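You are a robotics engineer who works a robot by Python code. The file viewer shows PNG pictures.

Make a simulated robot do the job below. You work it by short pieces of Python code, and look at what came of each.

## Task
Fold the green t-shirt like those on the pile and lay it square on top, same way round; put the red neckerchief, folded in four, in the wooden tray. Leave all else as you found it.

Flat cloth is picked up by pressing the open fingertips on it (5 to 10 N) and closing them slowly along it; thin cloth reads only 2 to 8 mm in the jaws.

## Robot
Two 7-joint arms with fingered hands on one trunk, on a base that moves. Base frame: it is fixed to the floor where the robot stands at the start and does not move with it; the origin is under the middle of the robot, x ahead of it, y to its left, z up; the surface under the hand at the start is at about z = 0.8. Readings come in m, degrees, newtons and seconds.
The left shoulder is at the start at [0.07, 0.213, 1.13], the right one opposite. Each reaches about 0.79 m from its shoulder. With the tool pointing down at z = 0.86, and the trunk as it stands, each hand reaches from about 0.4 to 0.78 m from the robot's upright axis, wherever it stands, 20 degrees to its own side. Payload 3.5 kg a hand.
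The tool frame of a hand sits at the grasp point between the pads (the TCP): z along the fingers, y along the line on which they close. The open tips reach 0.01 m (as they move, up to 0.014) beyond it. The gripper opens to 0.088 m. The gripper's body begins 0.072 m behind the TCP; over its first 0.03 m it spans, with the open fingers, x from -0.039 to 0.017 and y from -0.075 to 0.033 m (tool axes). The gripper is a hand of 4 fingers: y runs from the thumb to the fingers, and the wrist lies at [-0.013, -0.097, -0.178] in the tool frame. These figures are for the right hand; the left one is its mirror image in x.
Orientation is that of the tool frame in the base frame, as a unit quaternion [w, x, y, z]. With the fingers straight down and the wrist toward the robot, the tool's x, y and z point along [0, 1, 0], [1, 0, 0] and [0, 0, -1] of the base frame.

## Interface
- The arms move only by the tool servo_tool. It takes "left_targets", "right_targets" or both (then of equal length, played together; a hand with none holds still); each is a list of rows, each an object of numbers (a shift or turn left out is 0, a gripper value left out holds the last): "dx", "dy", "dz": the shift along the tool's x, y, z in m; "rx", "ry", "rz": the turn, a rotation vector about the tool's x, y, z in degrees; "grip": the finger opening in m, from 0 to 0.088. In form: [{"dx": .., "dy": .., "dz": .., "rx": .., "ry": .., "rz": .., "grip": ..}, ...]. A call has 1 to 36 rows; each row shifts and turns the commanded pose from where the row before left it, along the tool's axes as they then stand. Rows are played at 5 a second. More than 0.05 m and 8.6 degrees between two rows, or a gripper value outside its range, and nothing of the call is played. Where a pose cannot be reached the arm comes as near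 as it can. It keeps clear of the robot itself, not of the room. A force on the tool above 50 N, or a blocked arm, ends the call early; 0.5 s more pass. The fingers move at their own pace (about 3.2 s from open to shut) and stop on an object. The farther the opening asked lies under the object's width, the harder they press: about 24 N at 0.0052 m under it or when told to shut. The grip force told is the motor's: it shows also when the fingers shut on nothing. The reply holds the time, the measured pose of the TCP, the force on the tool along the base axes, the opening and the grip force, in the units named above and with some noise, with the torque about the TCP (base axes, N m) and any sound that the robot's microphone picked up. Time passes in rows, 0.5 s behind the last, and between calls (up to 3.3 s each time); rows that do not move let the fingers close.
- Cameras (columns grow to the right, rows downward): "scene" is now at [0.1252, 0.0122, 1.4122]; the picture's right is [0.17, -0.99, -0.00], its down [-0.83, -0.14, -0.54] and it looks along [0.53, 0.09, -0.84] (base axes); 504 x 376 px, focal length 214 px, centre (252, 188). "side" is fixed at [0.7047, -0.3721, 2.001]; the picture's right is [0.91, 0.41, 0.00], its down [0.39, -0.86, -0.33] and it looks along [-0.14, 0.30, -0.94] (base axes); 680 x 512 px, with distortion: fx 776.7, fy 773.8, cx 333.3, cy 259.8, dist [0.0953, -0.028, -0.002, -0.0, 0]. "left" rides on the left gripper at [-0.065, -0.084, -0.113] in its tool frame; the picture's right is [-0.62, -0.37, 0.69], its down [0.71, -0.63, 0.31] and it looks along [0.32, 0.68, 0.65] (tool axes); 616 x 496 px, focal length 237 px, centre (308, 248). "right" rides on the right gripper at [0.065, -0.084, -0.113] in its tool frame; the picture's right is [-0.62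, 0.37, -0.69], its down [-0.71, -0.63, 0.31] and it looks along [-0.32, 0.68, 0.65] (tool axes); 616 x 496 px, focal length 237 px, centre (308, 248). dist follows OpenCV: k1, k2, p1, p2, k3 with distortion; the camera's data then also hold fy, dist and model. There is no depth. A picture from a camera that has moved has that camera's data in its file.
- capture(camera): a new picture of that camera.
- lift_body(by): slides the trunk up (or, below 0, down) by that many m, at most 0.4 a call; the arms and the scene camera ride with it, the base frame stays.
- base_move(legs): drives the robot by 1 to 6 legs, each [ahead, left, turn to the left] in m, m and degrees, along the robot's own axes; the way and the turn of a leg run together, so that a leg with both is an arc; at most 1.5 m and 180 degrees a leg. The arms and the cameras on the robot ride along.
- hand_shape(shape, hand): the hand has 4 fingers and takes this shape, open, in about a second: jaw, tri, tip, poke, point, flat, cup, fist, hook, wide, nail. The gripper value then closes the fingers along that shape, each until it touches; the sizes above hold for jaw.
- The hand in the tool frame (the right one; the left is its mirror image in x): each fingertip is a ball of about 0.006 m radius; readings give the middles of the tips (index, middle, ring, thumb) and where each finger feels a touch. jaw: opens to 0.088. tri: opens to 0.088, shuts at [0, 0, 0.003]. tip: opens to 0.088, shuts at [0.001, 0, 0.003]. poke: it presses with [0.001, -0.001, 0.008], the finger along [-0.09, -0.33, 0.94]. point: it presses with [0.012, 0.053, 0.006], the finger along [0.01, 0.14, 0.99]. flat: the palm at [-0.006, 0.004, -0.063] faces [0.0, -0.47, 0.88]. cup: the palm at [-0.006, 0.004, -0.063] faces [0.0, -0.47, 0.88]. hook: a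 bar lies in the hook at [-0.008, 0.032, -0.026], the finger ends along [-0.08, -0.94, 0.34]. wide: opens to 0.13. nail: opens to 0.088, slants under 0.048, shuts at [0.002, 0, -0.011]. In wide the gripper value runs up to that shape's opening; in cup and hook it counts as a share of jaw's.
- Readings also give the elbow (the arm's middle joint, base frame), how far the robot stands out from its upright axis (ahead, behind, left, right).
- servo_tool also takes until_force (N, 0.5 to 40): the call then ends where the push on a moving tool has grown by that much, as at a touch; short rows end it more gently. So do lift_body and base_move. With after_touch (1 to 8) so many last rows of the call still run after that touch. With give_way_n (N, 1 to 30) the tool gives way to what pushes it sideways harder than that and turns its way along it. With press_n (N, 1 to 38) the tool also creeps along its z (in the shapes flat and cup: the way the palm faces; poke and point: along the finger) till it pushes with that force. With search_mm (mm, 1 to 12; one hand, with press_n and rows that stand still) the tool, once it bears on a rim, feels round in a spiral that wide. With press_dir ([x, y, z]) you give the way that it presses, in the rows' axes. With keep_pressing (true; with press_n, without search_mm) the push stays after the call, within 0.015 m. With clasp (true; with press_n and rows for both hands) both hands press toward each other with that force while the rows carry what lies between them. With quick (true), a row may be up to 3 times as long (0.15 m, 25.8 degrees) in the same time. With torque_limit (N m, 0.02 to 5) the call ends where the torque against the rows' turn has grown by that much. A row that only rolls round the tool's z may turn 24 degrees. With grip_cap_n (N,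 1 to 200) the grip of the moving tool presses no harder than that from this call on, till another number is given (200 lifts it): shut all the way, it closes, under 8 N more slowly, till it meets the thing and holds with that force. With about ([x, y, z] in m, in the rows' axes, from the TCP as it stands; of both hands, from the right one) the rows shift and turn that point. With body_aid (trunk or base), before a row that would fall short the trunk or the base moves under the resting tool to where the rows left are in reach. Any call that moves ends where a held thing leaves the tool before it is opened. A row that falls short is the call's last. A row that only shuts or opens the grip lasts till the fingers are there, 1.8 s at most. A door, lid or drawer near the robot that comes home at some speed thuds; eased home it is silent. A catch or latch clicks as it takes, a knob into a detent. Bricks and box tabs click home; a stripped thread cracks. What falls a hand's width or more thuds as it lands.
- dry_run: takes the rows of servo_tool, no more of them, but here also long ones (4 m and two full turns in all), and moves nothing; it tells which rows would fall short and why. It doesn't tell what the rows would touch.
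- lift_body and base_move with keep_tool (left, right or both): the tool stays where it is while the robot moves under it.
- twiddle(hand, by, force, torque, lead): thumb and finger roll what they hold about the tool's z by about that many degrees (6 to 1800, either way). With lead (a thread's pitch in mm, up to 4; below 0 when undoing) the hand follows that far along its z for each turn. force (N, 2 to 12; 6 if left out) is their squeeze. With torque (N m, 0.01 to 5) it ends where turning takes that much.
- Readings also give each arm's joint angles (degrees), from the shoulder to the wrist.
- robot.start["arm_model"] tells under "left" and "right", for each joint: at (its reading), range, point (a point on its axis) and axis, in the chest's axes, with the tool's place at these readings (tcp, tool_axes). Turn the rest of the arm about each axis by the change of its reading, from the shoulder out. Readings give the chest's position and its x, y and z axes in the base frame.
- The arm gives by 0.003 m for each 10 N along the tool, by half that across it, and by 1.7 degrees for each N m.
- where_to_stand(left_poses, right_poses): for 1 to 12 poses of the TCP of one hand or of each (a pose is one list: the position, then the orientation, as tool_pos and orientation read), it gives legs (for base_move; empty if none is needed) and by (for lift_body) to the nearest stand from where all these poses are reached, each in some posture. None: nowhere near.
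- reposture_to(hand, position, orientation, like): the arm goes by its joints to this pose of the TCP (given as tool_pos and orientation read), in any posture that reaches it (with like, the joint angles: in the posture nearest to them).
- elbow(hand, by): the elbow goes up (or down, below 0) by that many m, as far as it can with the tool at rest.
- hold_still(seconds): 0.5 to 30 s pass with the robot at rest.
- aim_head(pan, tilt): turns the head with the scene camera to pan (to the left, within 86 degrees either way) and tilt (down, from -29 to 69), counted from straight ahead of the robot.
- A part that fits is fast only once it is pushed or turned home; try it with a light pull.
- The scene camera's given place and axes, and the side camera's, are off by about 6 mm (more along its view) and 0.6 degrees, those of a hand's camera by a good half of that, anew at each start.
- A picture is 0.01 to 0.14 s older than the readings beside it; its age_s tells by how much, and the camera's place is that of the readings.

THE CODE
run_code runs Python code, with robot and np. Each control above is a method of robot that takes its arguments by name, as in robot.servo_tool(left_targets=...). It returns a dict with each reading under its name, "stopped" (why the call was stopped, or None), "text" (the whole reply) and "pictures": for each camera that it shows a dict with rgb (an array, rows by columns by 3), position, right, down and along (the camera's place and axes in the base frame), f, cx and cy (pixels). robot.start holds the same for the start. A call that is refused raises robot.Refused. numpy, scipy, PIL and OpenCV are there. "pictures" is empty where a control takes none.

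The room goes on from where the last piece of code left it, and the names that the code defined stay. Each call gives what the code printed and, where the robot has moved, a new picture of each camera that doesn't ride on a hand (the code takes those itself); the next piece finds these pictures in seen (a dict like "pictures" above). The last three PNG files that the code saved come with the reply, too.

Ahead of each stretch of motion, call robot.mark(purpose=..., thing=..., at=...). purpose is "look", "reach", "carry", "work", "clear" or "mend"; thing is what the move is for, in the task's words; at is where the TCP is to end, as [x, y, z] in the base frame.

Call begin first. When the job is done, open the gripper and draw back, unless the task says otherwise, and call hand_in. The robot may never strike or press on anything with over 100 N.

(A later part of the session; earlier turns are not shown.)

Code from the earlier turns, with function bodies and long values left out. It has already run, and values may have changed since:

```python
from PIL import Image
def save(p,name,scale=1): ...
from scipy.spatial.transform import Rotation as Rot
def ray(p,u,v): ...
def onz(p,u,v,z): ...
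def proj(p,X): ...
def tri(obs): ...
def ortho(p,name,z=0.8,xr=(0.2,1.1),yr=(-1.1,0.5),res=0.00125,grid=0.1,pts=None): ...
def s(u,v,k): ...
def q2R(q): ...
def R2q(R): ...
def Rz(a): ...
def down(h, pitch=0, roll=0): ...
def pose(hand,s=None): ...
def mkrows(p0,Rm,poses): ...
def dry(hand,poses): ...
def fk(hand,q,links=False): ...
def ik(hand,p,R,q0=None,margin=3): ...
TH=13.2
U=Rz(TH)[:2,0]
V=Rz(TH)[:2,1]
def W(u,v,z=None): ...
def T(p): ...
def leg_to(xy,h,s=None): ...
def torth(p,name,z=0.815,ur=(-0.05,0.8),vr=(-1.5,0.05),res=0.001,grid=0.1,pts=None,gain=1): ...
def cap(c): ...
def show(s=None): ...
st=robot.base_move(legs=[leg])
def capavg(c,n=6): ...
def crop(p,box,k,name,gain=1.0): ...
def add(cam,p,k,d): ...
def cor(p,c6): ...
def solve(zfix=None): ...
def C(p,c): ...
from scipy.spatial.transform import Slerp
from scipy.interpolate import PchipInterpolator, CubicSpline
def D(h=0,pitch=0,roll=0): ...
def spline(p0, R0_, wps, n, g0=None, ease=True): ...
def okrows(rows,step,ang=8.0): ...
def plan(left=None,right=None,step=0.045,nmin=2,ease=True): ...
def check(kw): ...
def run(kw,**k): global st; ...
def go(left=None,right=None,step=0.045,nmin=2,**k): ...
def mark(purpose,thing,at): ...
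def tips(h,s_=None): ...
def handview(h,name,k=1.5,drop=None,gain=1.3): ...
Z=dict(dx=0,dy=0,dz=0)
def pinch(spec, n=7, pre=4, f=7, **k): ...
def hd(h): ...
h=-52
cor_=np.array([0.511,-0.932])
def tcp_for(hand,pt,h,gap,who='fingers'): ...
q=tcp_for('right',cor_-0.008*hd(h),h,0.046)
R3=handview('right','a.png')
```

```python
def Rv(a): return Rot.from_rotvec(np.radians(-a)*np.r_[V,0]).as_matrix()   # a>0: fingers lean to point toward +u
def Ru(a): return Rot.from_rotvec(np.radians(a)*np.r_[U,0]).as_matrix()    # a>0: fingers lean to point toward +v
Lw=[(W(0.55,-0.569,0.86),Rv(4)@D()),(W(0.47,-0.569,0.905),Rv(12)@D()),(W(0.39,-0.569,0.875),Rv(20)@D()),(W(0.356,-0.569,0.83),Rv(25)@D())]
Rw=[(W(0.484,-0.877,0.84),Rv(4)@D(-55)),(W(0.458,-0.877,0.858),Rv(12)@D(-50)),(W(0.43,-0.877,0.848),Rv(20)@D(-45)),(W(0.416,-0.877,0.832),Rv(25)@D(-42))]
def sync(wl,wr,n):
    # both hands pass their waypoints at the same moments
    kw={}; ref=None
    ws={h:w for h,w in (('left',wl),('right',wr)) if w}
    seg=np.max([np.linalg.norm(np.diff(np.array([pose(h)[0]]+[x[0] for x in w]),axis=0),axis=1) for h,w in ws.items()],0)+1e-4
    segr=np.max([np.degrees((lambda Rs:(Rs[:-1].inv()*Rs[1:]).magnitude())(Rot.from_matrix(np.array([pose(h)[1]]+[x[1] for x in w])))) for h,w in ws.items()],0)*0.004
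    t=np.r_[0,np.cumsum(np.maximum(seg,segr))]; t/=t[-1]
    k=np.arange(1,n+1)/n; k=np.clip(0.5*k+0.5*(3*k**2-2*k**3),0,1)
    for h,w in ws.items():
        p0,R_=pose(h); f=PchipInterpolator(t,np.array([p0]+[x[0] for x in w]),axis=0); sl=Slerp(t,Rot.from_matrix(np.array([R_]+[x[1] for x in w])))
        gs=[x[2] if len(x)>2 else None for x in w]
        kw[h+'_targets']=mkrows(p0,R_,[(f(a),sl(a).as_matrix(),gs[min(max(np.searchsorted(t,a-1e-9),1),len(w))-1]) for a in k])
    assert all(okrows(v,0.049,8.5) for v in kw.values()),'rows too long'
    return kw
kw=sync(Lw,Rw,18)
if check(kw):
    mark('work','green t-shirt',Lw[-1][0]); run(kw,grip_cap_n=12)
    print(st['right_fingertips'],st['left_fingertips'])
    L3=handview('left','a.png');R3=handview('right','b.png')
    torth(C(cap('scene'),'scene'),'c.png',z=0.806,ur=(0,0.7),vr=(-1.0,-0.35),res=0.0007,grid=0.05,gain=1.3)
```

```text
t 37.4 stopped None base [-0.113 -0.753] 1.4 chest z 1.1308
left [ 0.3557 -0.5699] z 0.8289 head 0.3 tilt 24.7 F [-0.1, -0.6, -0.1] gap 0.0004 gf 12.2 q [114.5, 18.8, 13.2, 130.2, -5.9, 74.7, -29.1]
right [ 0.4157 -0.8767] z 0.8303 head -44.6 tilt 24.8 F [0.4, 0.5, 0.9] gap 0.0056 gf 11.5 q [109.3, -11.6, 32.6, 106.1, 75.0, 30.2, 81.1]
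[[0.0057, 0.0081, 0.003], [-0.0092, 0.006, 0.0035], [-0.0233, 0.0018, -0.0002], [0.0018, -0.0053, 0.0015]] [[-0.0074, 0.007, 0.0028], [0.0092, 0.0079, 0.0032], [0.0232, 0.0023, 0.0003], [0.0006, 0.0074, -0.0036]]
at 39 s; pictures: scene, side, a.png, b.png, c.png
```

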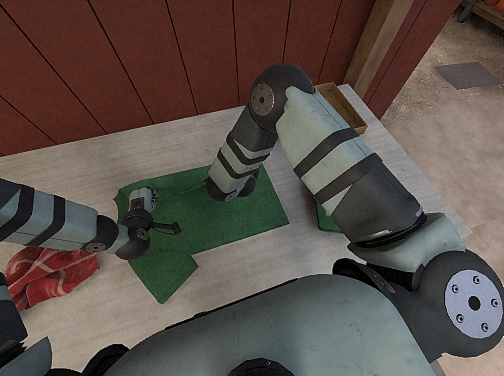

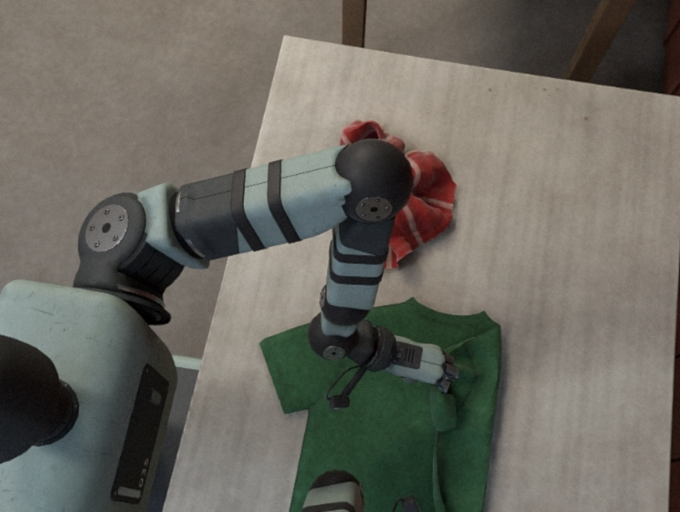

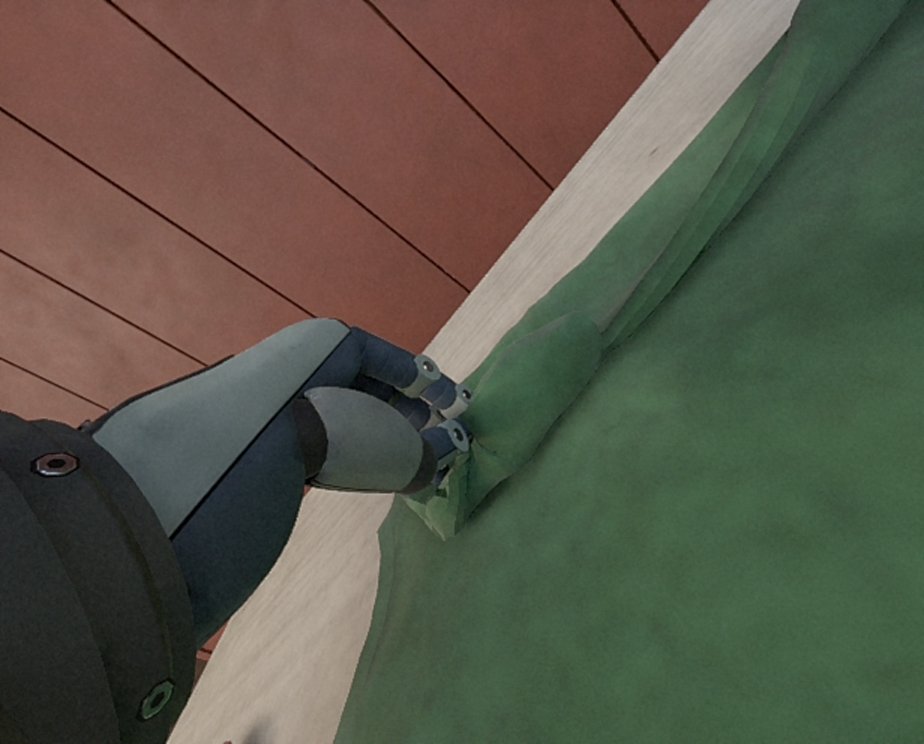

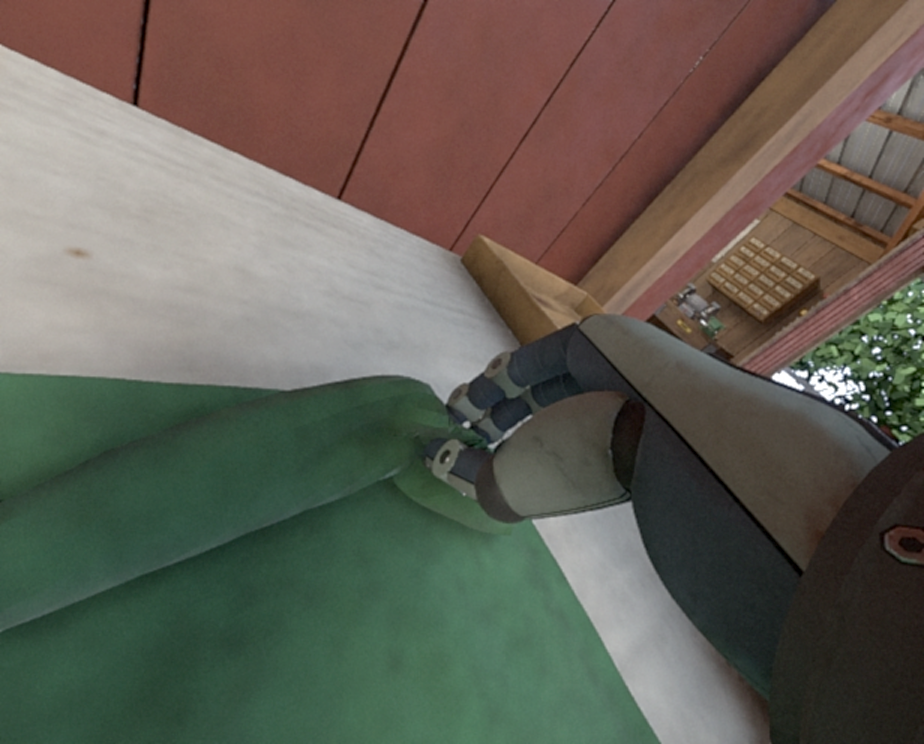

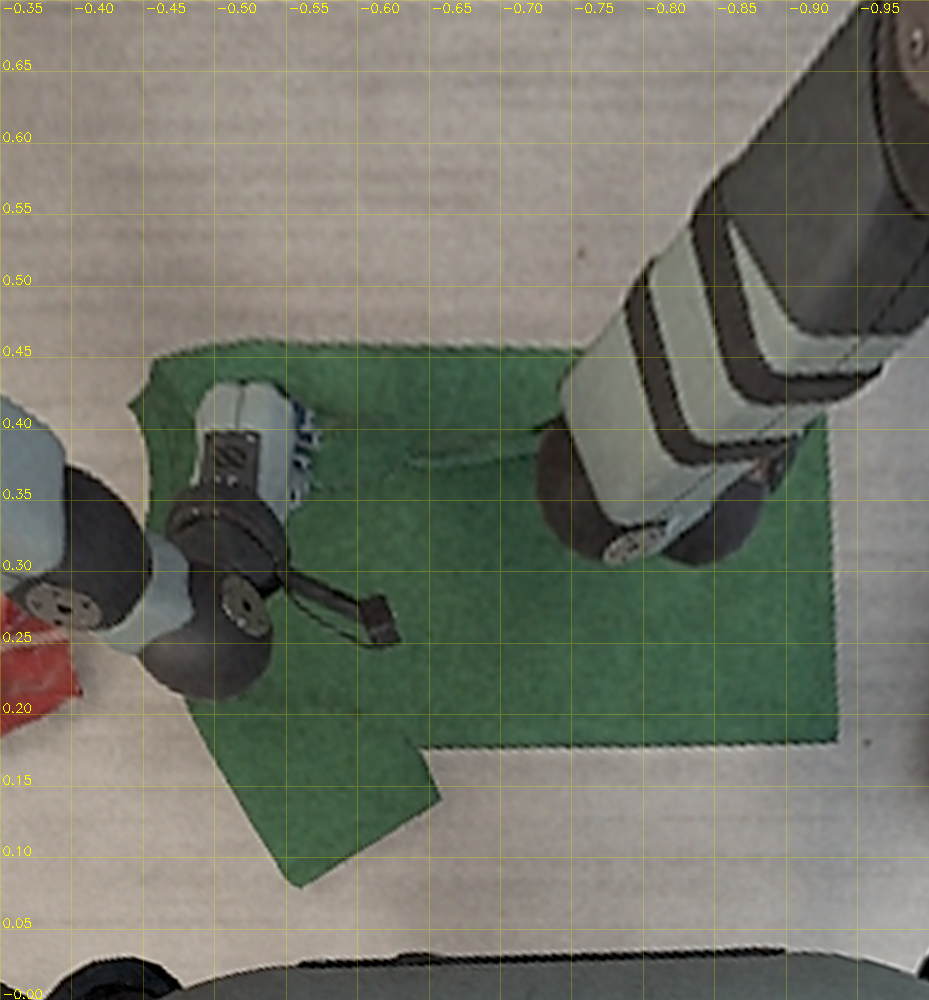

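```python
D3=C(capavg('side',6),'side')
torth(D3,'a.png',z=0.81,ur=(0.2,0.52),vr=(-0.8,-0.4),res=0.0004,grid=0.05,gain=1.7,pts=[T(t) for t in tips('left')])
L3=C(capavg('left',4),'left');R3=C(capavg('right',4),'right')
crop(L3,(220,0,616,400),2.8,'b.png',1.7)
crop(R3,(150,200,400,420),4.5,'c.png',1.7)
```

```text
at 41 s; pictures: a.png, b.png, c.png
```

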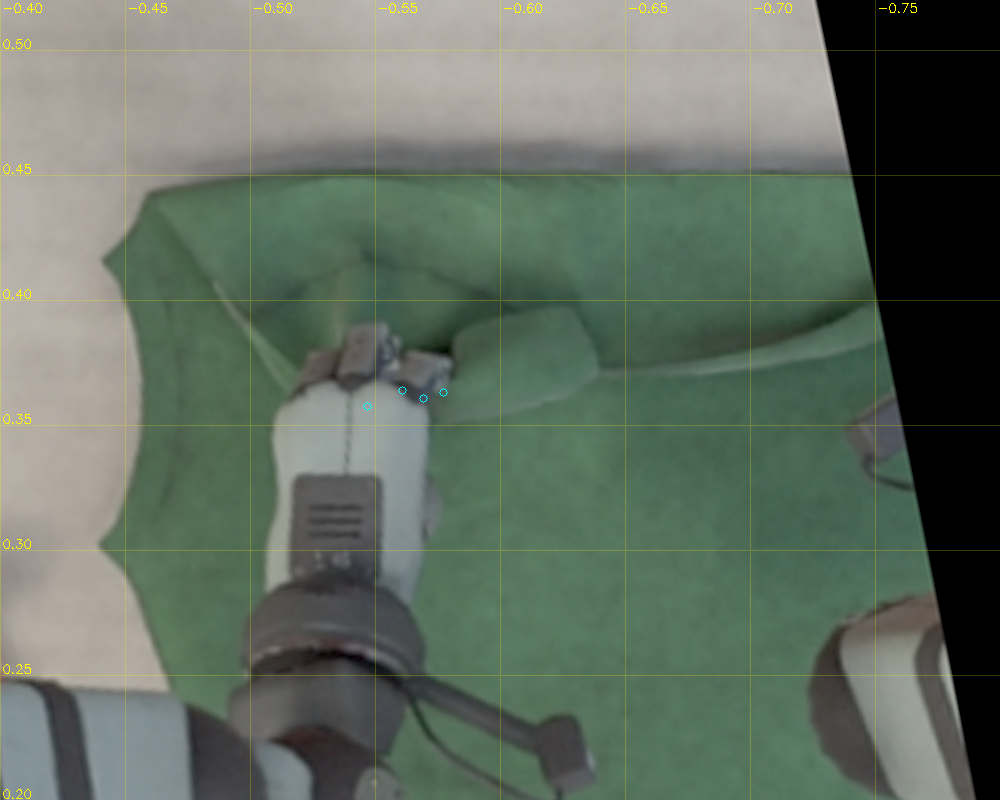

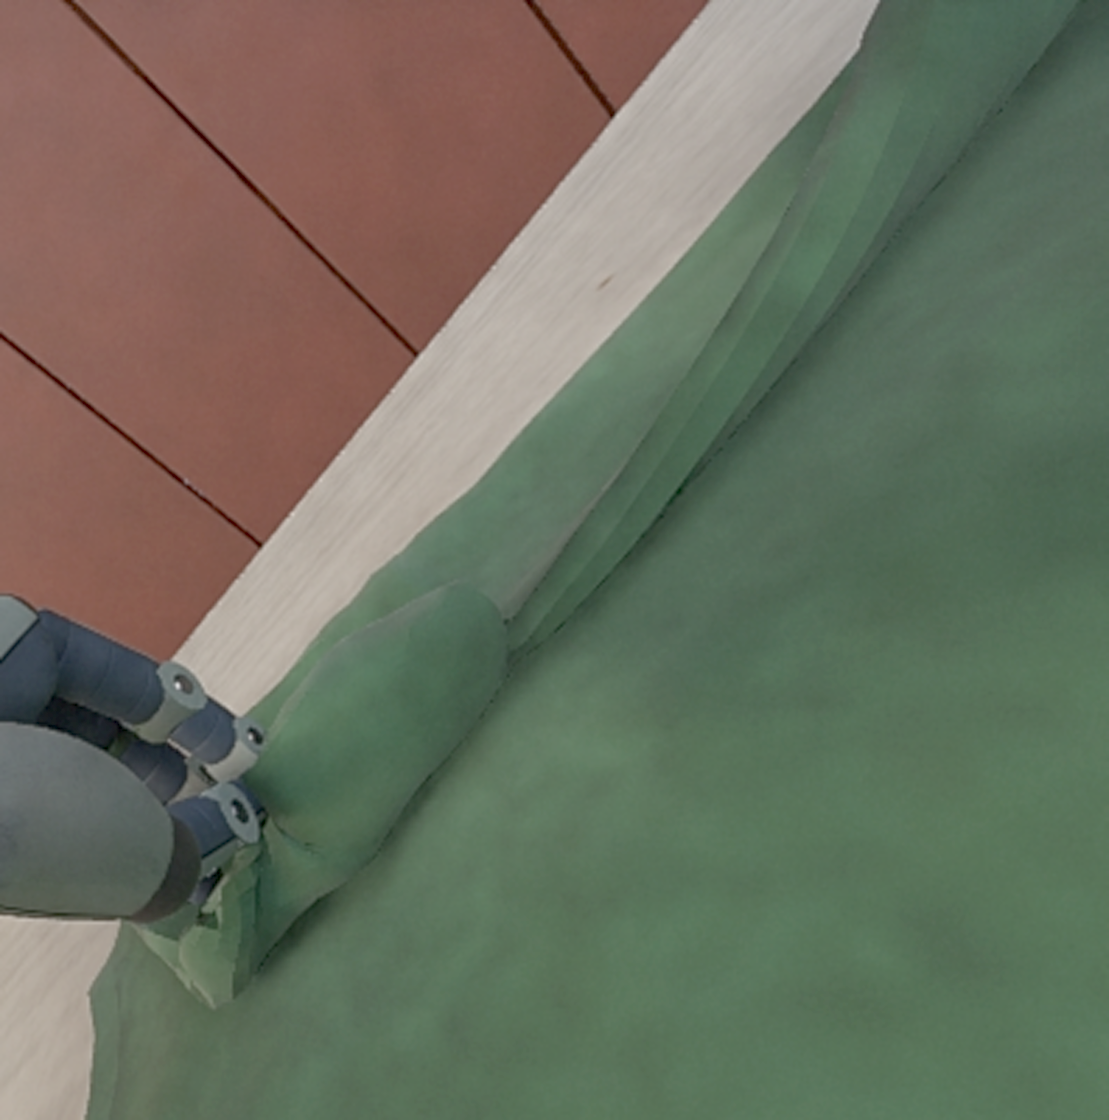

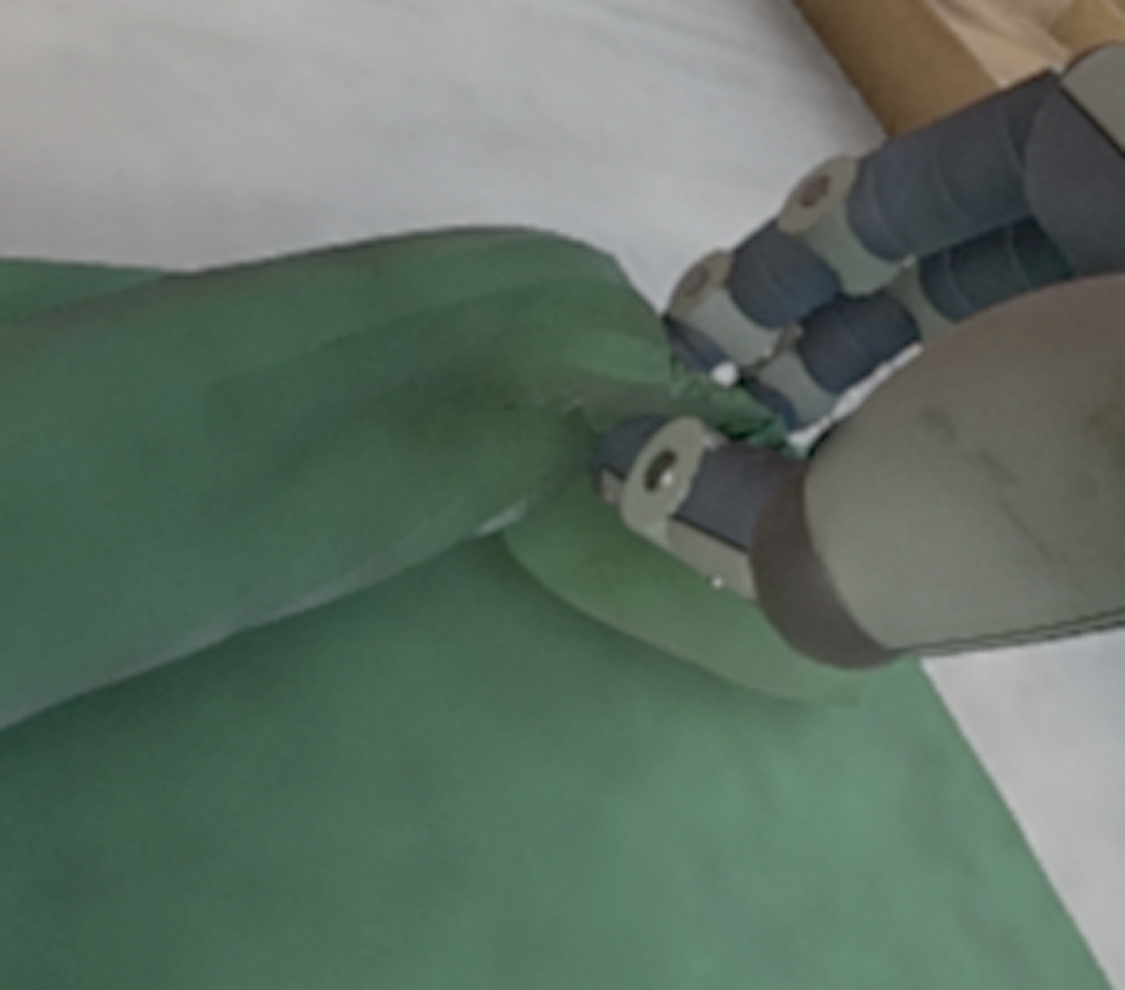

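```python
Lw=[(W(0.352,-0.569,0.822),Rv(20)@D(),0.016),(W(0.335,-0.569,0.819),Rv(12)@D(),0.024),(W(0.295,-0.569,0.819),Rv(4)@D(),0.028),(W(0.275,-0.565,0.83),Rv(0)@D(),0.034),(W(0.275,-0.56,0.90),D(),0.046)]
Rw=[(W(0.413,-0.879,0.827),Rv(21)@D(-40),0.02),(W(0.40,-0.884,0.824),Rv(13)@D(-33),0.028),(W(0.365,-0.892,0.823),Rv(4)@D(-22),0.03),(W(0.345,-0.90,0.835),Rv(0)@D(-15),0.034),(W(0.31,-0.92,0.90),D(0),0.046)]
kw=sync(Lw,Rw,18)
for h,g in (('left',0.014),('right',0.02)): kw[h+'_targets']=[dict(Z,grip=g),dict(Z,grip=g)]+kw[h+'_targets']
if check(kw):
    mark('clear','green t-shirt',Lw[-1][0]); run(kw)
    L3=handview('left','a.png');R3=handview('right','b.png')
    torth(C(capavg('scene',3),'scene'),'c.png',z=0.806,ur=(0,0.6),vr=(-1.0,-0.35),res=0.0007,grid=0.05,gain=1.4)
```

```text
left hand would fall short: row 20 (row 20: joint 4 at its end (1 is at the shoulder); short by 0.01 m and 0.0 degrees; the last pose is in reach with the trunk moved by 0.05 m; with body_aid the robot looks for a place from which the rows are in reach)
left fingertips at the last pose, as now bent (base frame): [[0.684, -0.129, 0.896], [0.681, -0.113, 0.896], [0.673, -0.101, 0.899], [0.682, -0.122, 0.902]]
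right fingertips at the last pose, as now bent (base frame): [[0.798, -0.46, 0.897], [0.8, -0.476, 0.897], [0.799, -0.489, 0.9], [0.785, -0.468, 0.899]]
at 41 s; pictures: scene, side
```

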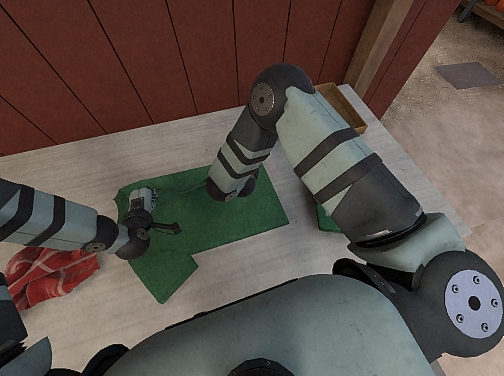

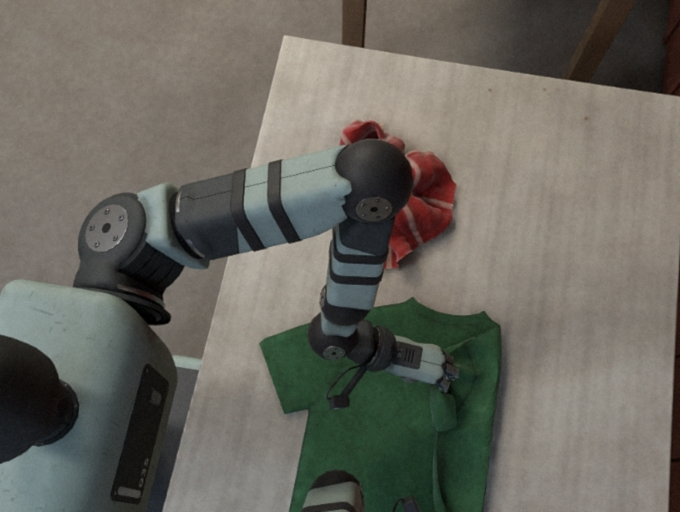

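```python
Lw[-2]=(W(0.282,-0.565,0.83),D(),0.034); Lw[-1]=(W(0.295,-0.56,0.90),D(),0.046)
kw=sync(Lw,Rw,18)
for h,g in (('left',0.014),('right',0.02)): kw[h+'_targets']=[dict(Z,grip=g),dict(Z,grip=g)]+kw[h+'_targets']
if check(kw):
    mark('clear','green t-shirt',Lw[-1][0]); run(kw)
    L3=handview('left','a.png');R3=handview('right','b.png')
    torth(C(capavg('scene',3),'scene'),'c.png',z=0.806,ur=(0,0.6),vr=(-1.0,-0.35),res=0.0007,grid=0.05,gain=1.4)
```

```text
t 46.3 stopped None base [-0.113 -0.753] 1.4 chest z 1.1303
left [ 0.2957 -0.5602] z 0.8995 head -0.1 tilt 0.5 F [0.0, 0.0, -0.2] gap 0.0448 gf 0.1 q [128.3, 40.5, 46.5, 140.9, 58.1, 31.5, -0.6]
right [ 0.3097 -0.9208] z 0.8998 head -0.1 tilt 0.2 F [0.2, 0.1, 0.1] gap 0.0451 gf 0.2 q [139.8, 22.6, 28.8, 139.6, 39.6, 29.2, 7.7]
at 46 s; pictures: scene, side, a.png, b.png, c.png
```

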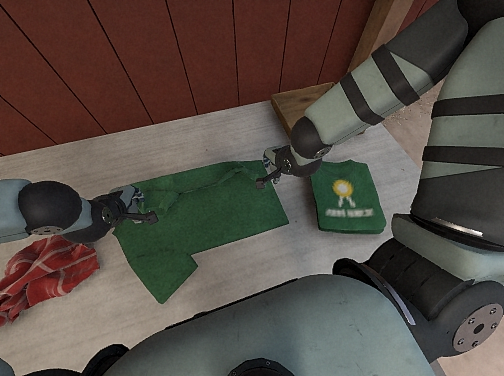

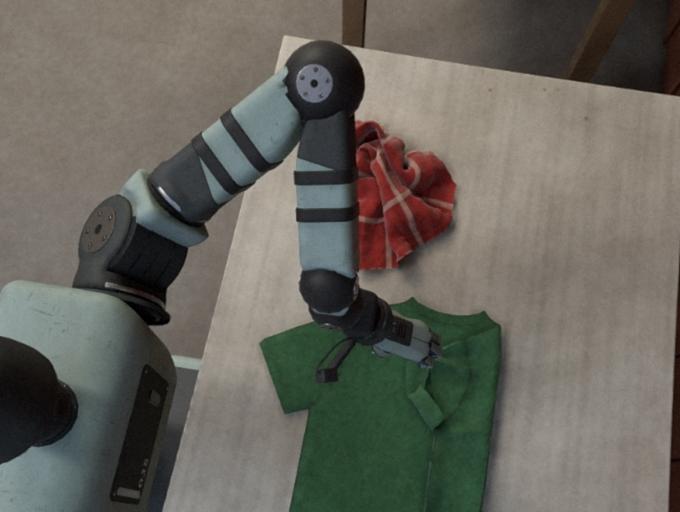

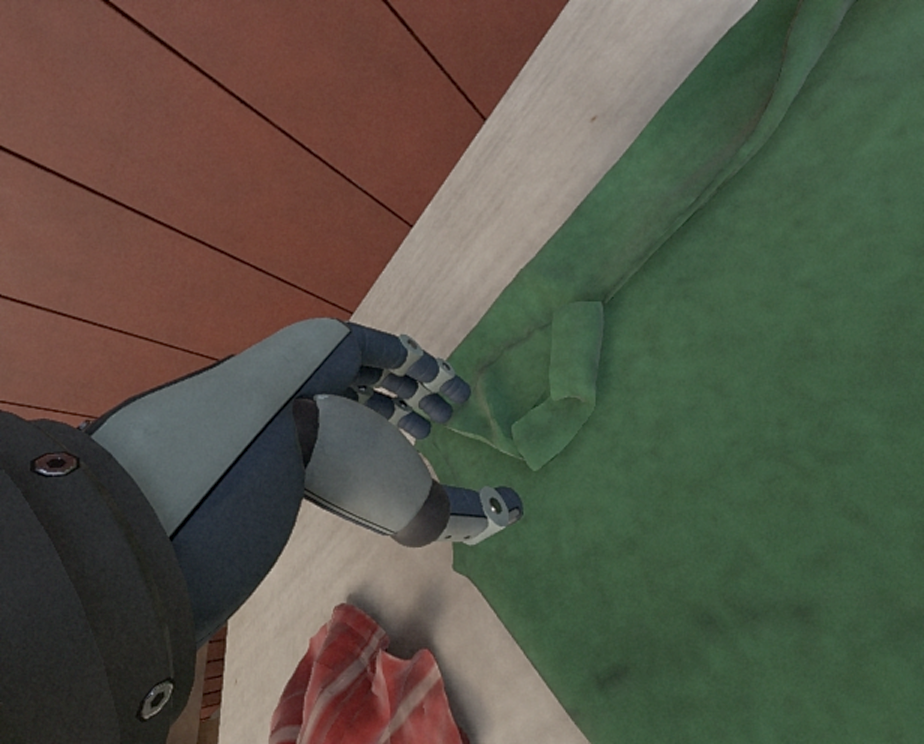

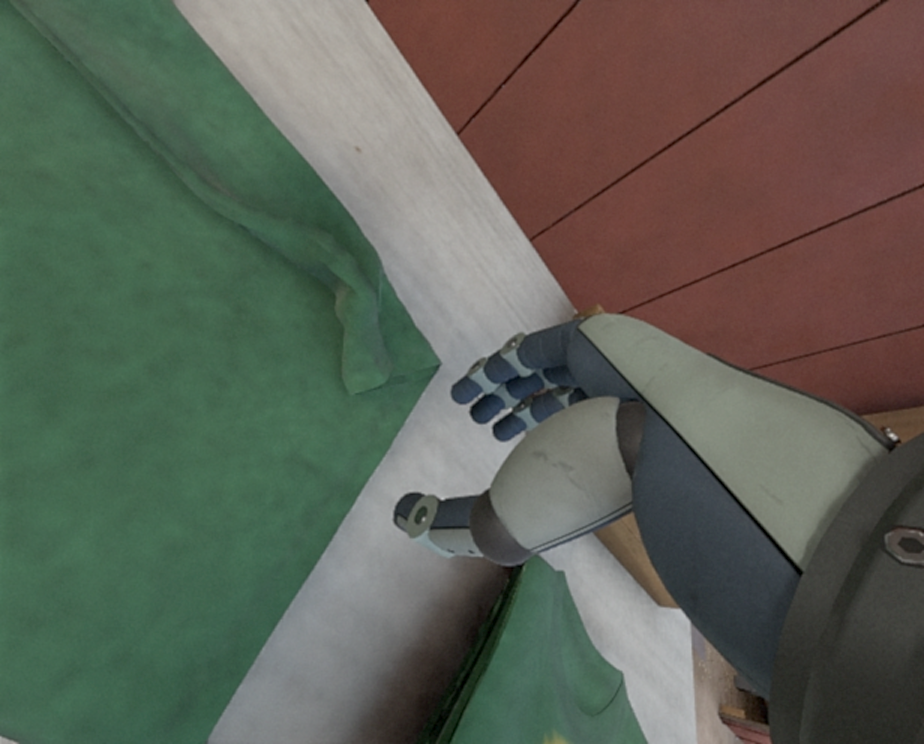

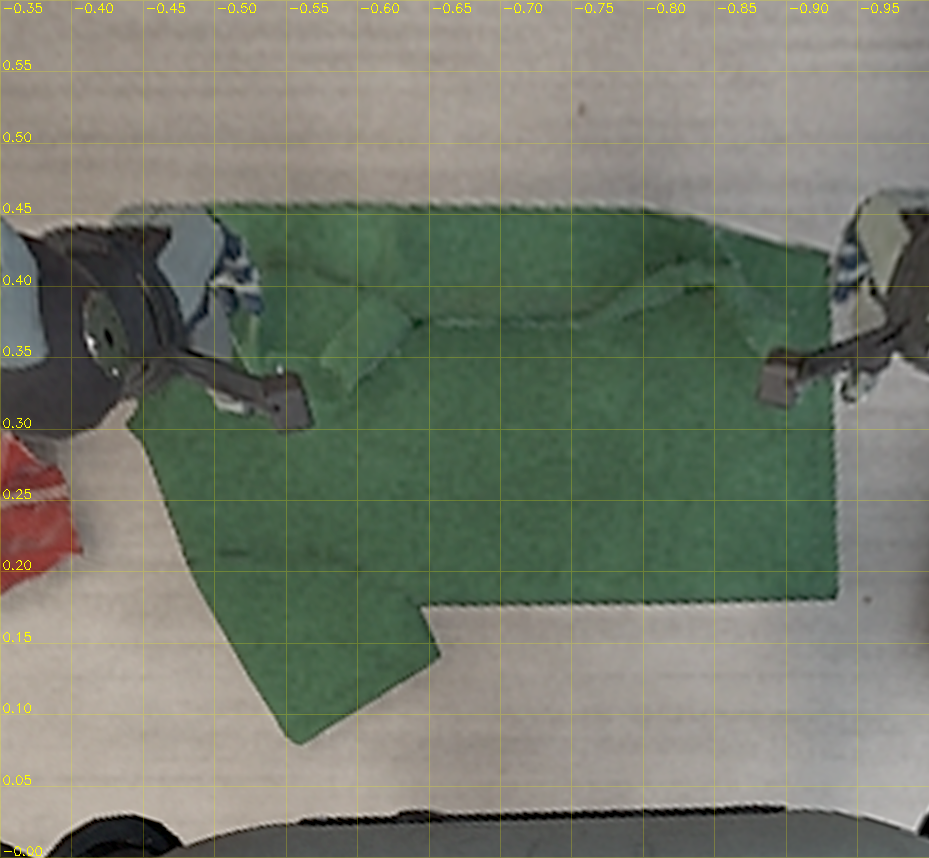

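```python
L4=C(capavg('left',4),'left');R4=C(capavg('right',4),'right');S4=C(capavg('scene',4),'scene')
torth(R4,'a.png',z=0.808,ur=(0.28,0.5),vr=(-0.98,-0.70),res=0.0003,grid=0.02,gain=1.8)
torth(L4,'b.png',z=0.808,ur=(0.26,0.5),vr=(-0.72,-0.42),res=0.0003,grid=0.02,gain=1.8)
crop(L4,(280,0,616,330),3.2,'c.png',1.8)
```

```text
at 46 s; pictures: a.png, b.png, c.png
```

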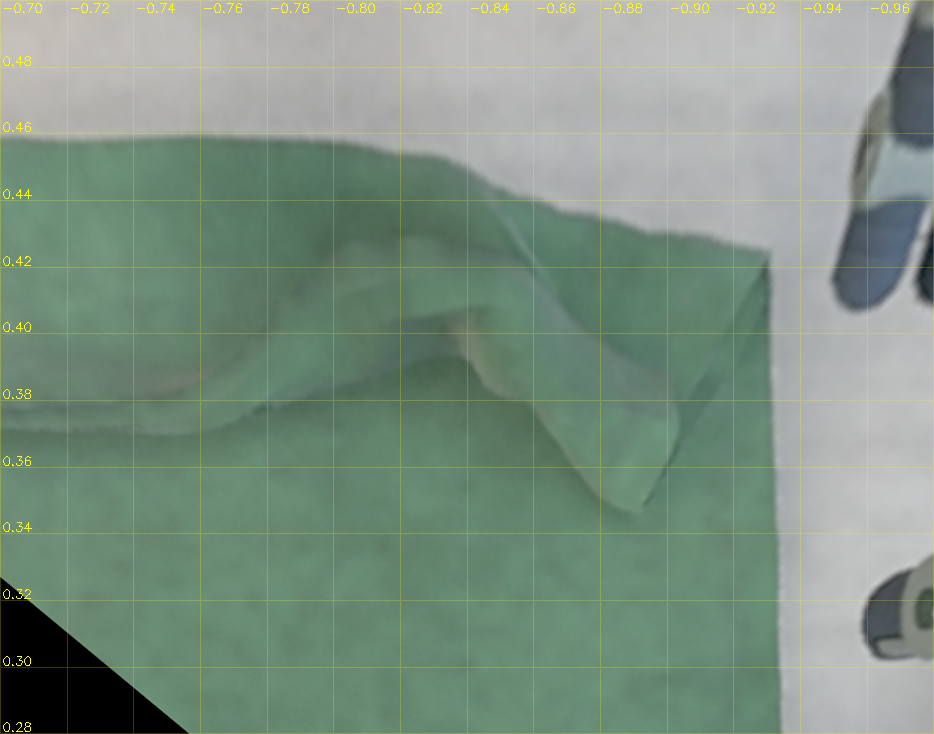

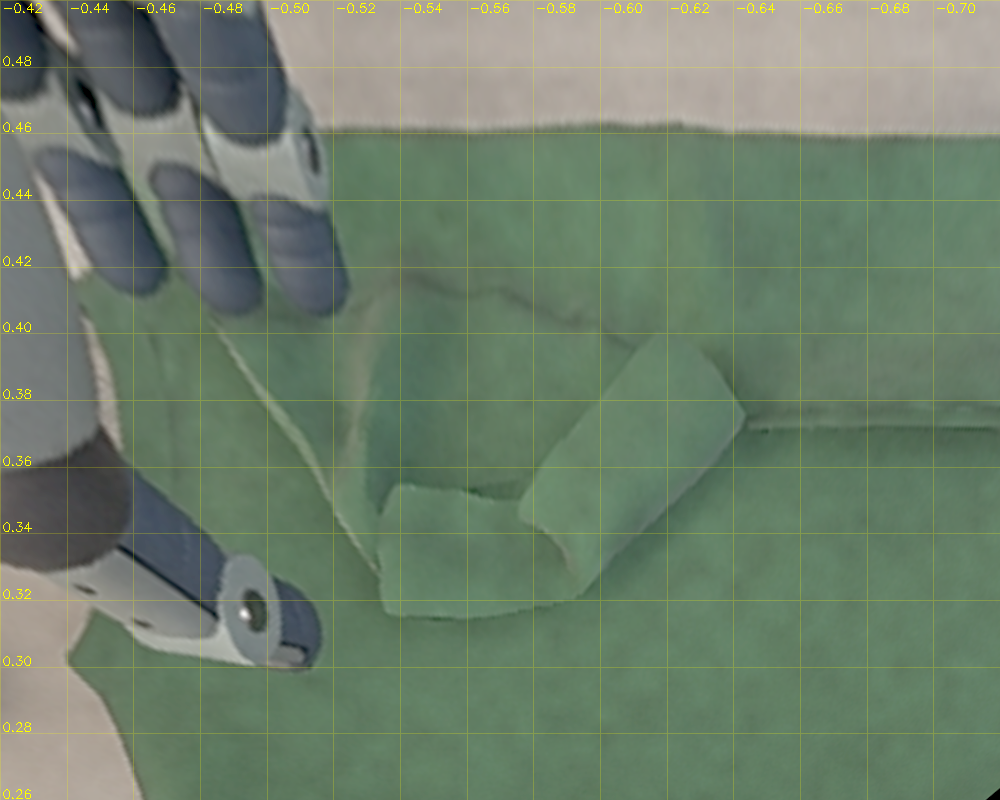

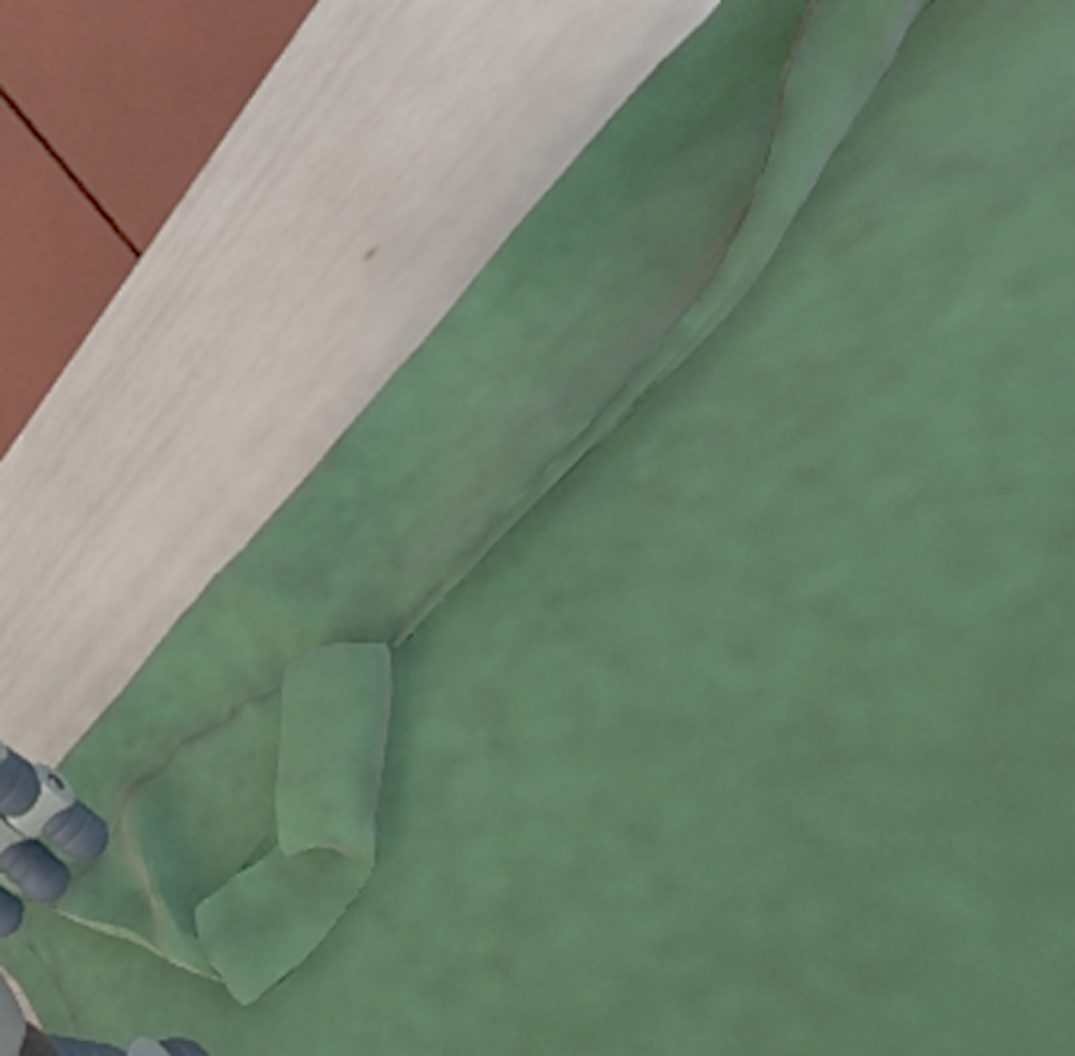

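```python
mark('reach','green t-shirt',W(0.103,-0.560,0.832))
st=robot.base_move(legs=[leg_to(W(-0.292,-0.755),TH)]); show()
S5=C(capavg('scene',3),'scene'); D5=C(capavg('side',3),'side')
gl=0.026; gr=0.026; hr=52
ql=tcp_for('left',[0.087,-0.559],0,gl,'thumb'); qr=tcp_for('right',np.array([0.181,-0.936])+0.009*hd(45),hr,gr,'thumb'); print(ql,qr)
go(left=[(W(*ql,0.832),D(0),gl)],right=[(W(*qr,0.834),D(hr),gr)],nmin=8)
L3=handview('left','a.png',drop=0.803);R3=handview('right','b.png',drop=0.803)
a=torth(L3,None,z=0.803,ur=(0.04,0.2),vr=(-0.66,-0.48),res=0.0003,grid=0.02,gain=1.4,pts=[T(t) for t in tips('left')])
b=torth(R3,None,z=0.803,ur=(0.13,0.29),vr=(-0.99,-0.81),res=0.0003,grid=0.02,gain=1.4,pts=[T(t) for t in tips('right')])
n=min(len(a),len(b));Image.fromarray(np.hstack([a[:n],b[:n]])).save('c.png')
```

```text
t 48.3 stopped None base [-0.294 -0.758] 0.4 chest z 1.1304
left [ 0.1191 -0.5713] z 0.9003 head -1.3 tilt 0.5 F [0.1, -0.2, 0.0] gap 0.0448 gf 0.1 q [128.4, 40.5, 46.5, 141.0, 58.2, 31.6, -0.5]
right [ 0.1259 -0.9326] z 0.9006 head -1.2 tilt 0.1 F [0.0, 0.2, 0.2] gap 0.0451 gf 0.1 q [139.8, 22.5, 28.8, 139.8, 39.7, 29.3, 7.8]
[ 0.106 -0.559] [ 0.19906153 -0.91466383]
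t 50.5 stopped None base [-0.294 -0.758] 0.4 chest z 1.1301
left [ 0.1079 -0.5594] z 0.8317 head -0.1 tilt 0.3 F [-0.2, 0.0, -0.2] gap 0.0263 gf 0.0 q [115.8, 41.7, 40.6, 138.5, 50.6, 46.2, -6.9]
right [ 0.1991 -0.915 ] z 0.833 head 52.0 tilt 0.1 F [0.0, -0.6, -0.3] gap 0.0266 gf 0.2 q [120.8, 35.8, 23.9, 109.3, 2.8, -0.9, -74.9]
at 50 s; pictures: scene, side, a.png, b.png, c.png
```

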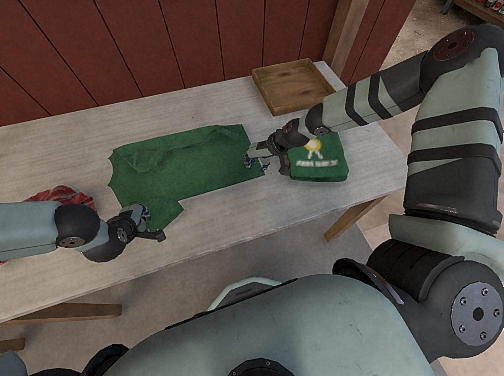

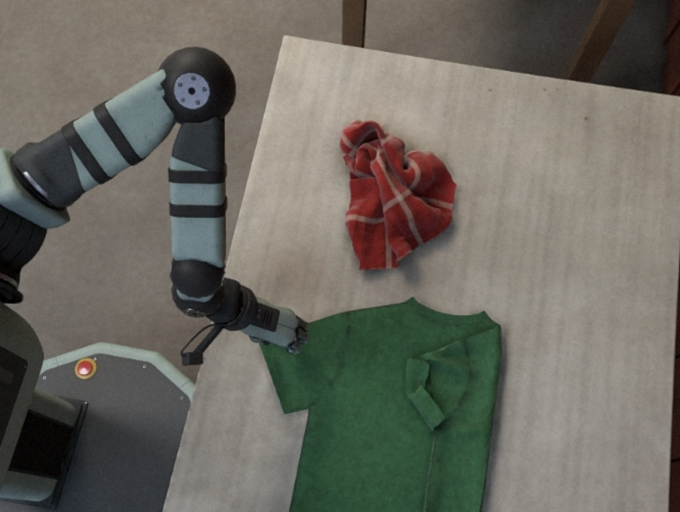

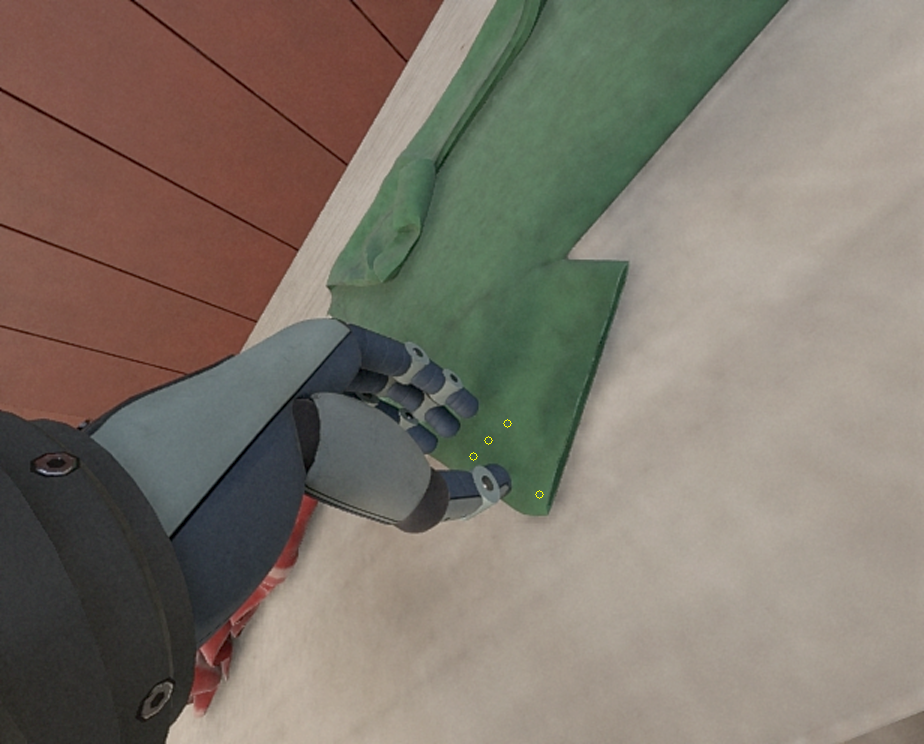

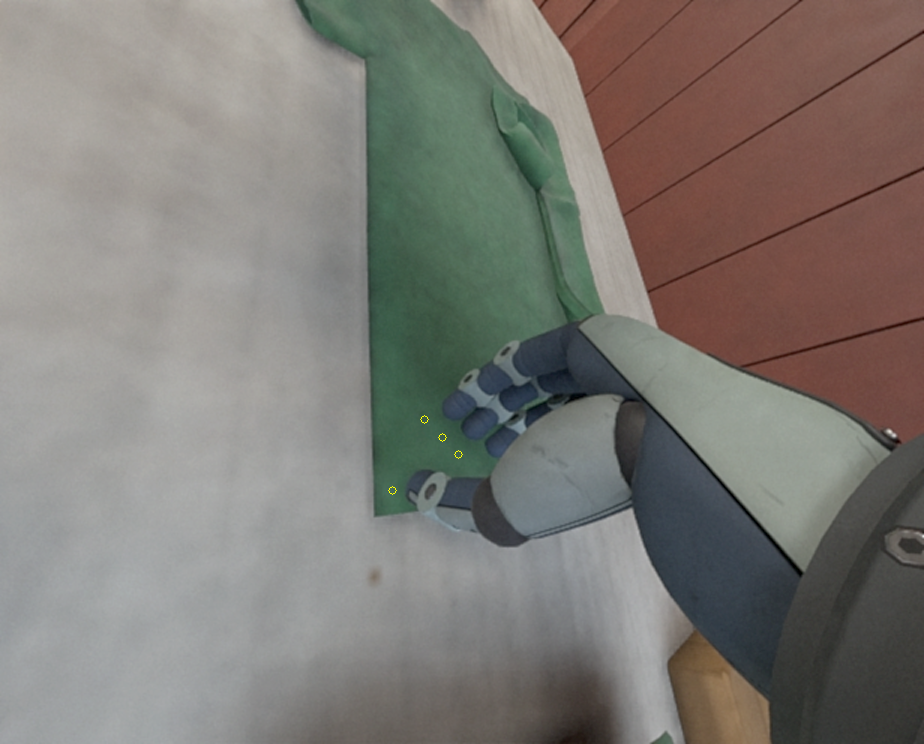

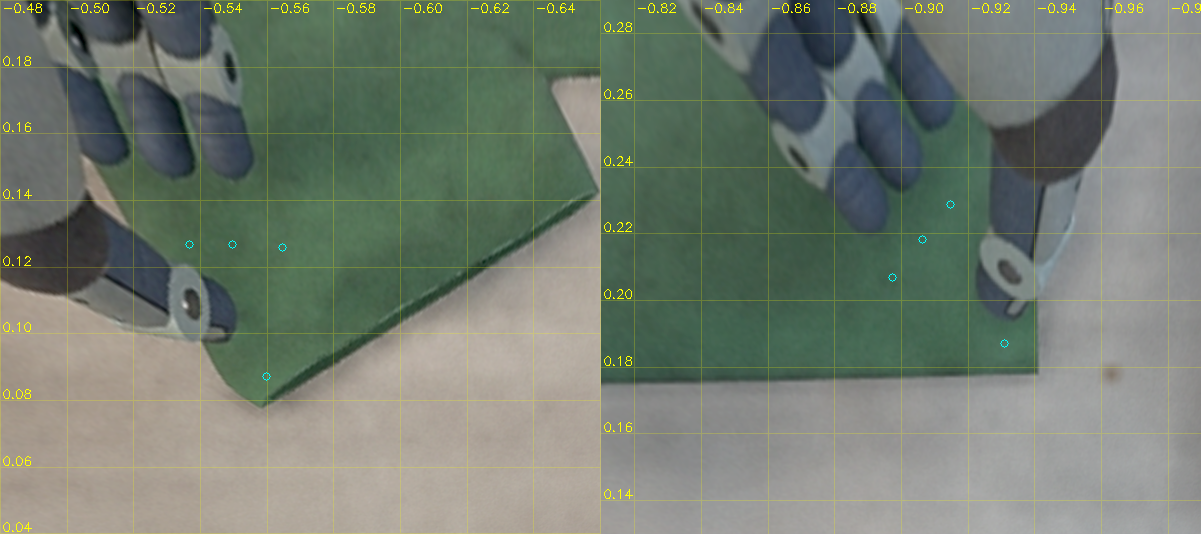

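```python
mark('reach','green t-shirt',W(0.117,-0.559,0.81))
go(left=[(W(0.106,-0.559,0.817),D(0))],right=[(W(0.196,-0.918,0.818),D(hr))],step=0.008)
pinch({'left':(gl,-0.85),'right':(gr,-0.85)},n=6,pre=4,f=4.5,grip_cap_n=10)
print(st['left_fingertips'],st['right_fingertips'])
L3=handview('left','a.png');R3=handview('right','b.png')
a=crop(L3,(250,210,400,360),5,None,1.6);b=crop(R3,(230,220,380,370),5,None,1.6)
Image.fromarray(np.hstack([a,b])).save('c.png')
```

```text
t 52.0 stopped None base [-0.294 -0.758] 0.4 chest z 1.1301
left [ 0.1055 -0.5584] z 0.817 head -0.1 tilt 0.3 F [-0.1, -0.4, 0.0] gap 0.0263 gf 0.0 q [113.1, 42.5, 39.9, 137.1, 47.6, 47.7, -10.3]
right [ 0.1972 -0.9162] z 0.8189 head 51.9 tilt 0.0 F [-0.1, 0.0, 0.1] gap 0.0266 gf 0.1 q [118.5, 35.5, 23.6, 108.5, 1.5, 0.1, -75.9]
t 54.9 stopped None base [-0.294 -0.758] 0.4 chest z 1.1302
left [ 0.116  -0.5591] z 0.8081 head -0.1 tilt 0.2 F [-0.8, 0.4, 5.7] gap 0.0107 gf 9.7 q [111.2, 42.4, 39.9, 133.8, 44.4, 47.4, -14.2]
right [ 0.2036 -0.9072] z 0.8098 head 51.8 tilt 0.2 F [0.1, -1.3, 5.4] gap 0.0137 gf 10.4 q [115.8, 33.5, 24.7, 106.0, 0.7, 0.6, -75.1]
[[-0.0038, 0.0081, 0.0018], [0.0091, 0.009, 0.002], [0.0229, 0.0068, 0.0001], [-0.0011, -0.004, -0.0001]] [[0.0052, 0.0081, 0.0025], [-0.0088, 0.0102, 0.0014], [-0.0228, 0.0084, 0.0012], [0.0014, -0.0053, 0.0008]]
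at 55 s; pictures: scene, side, a.png, b.png, c.png
```

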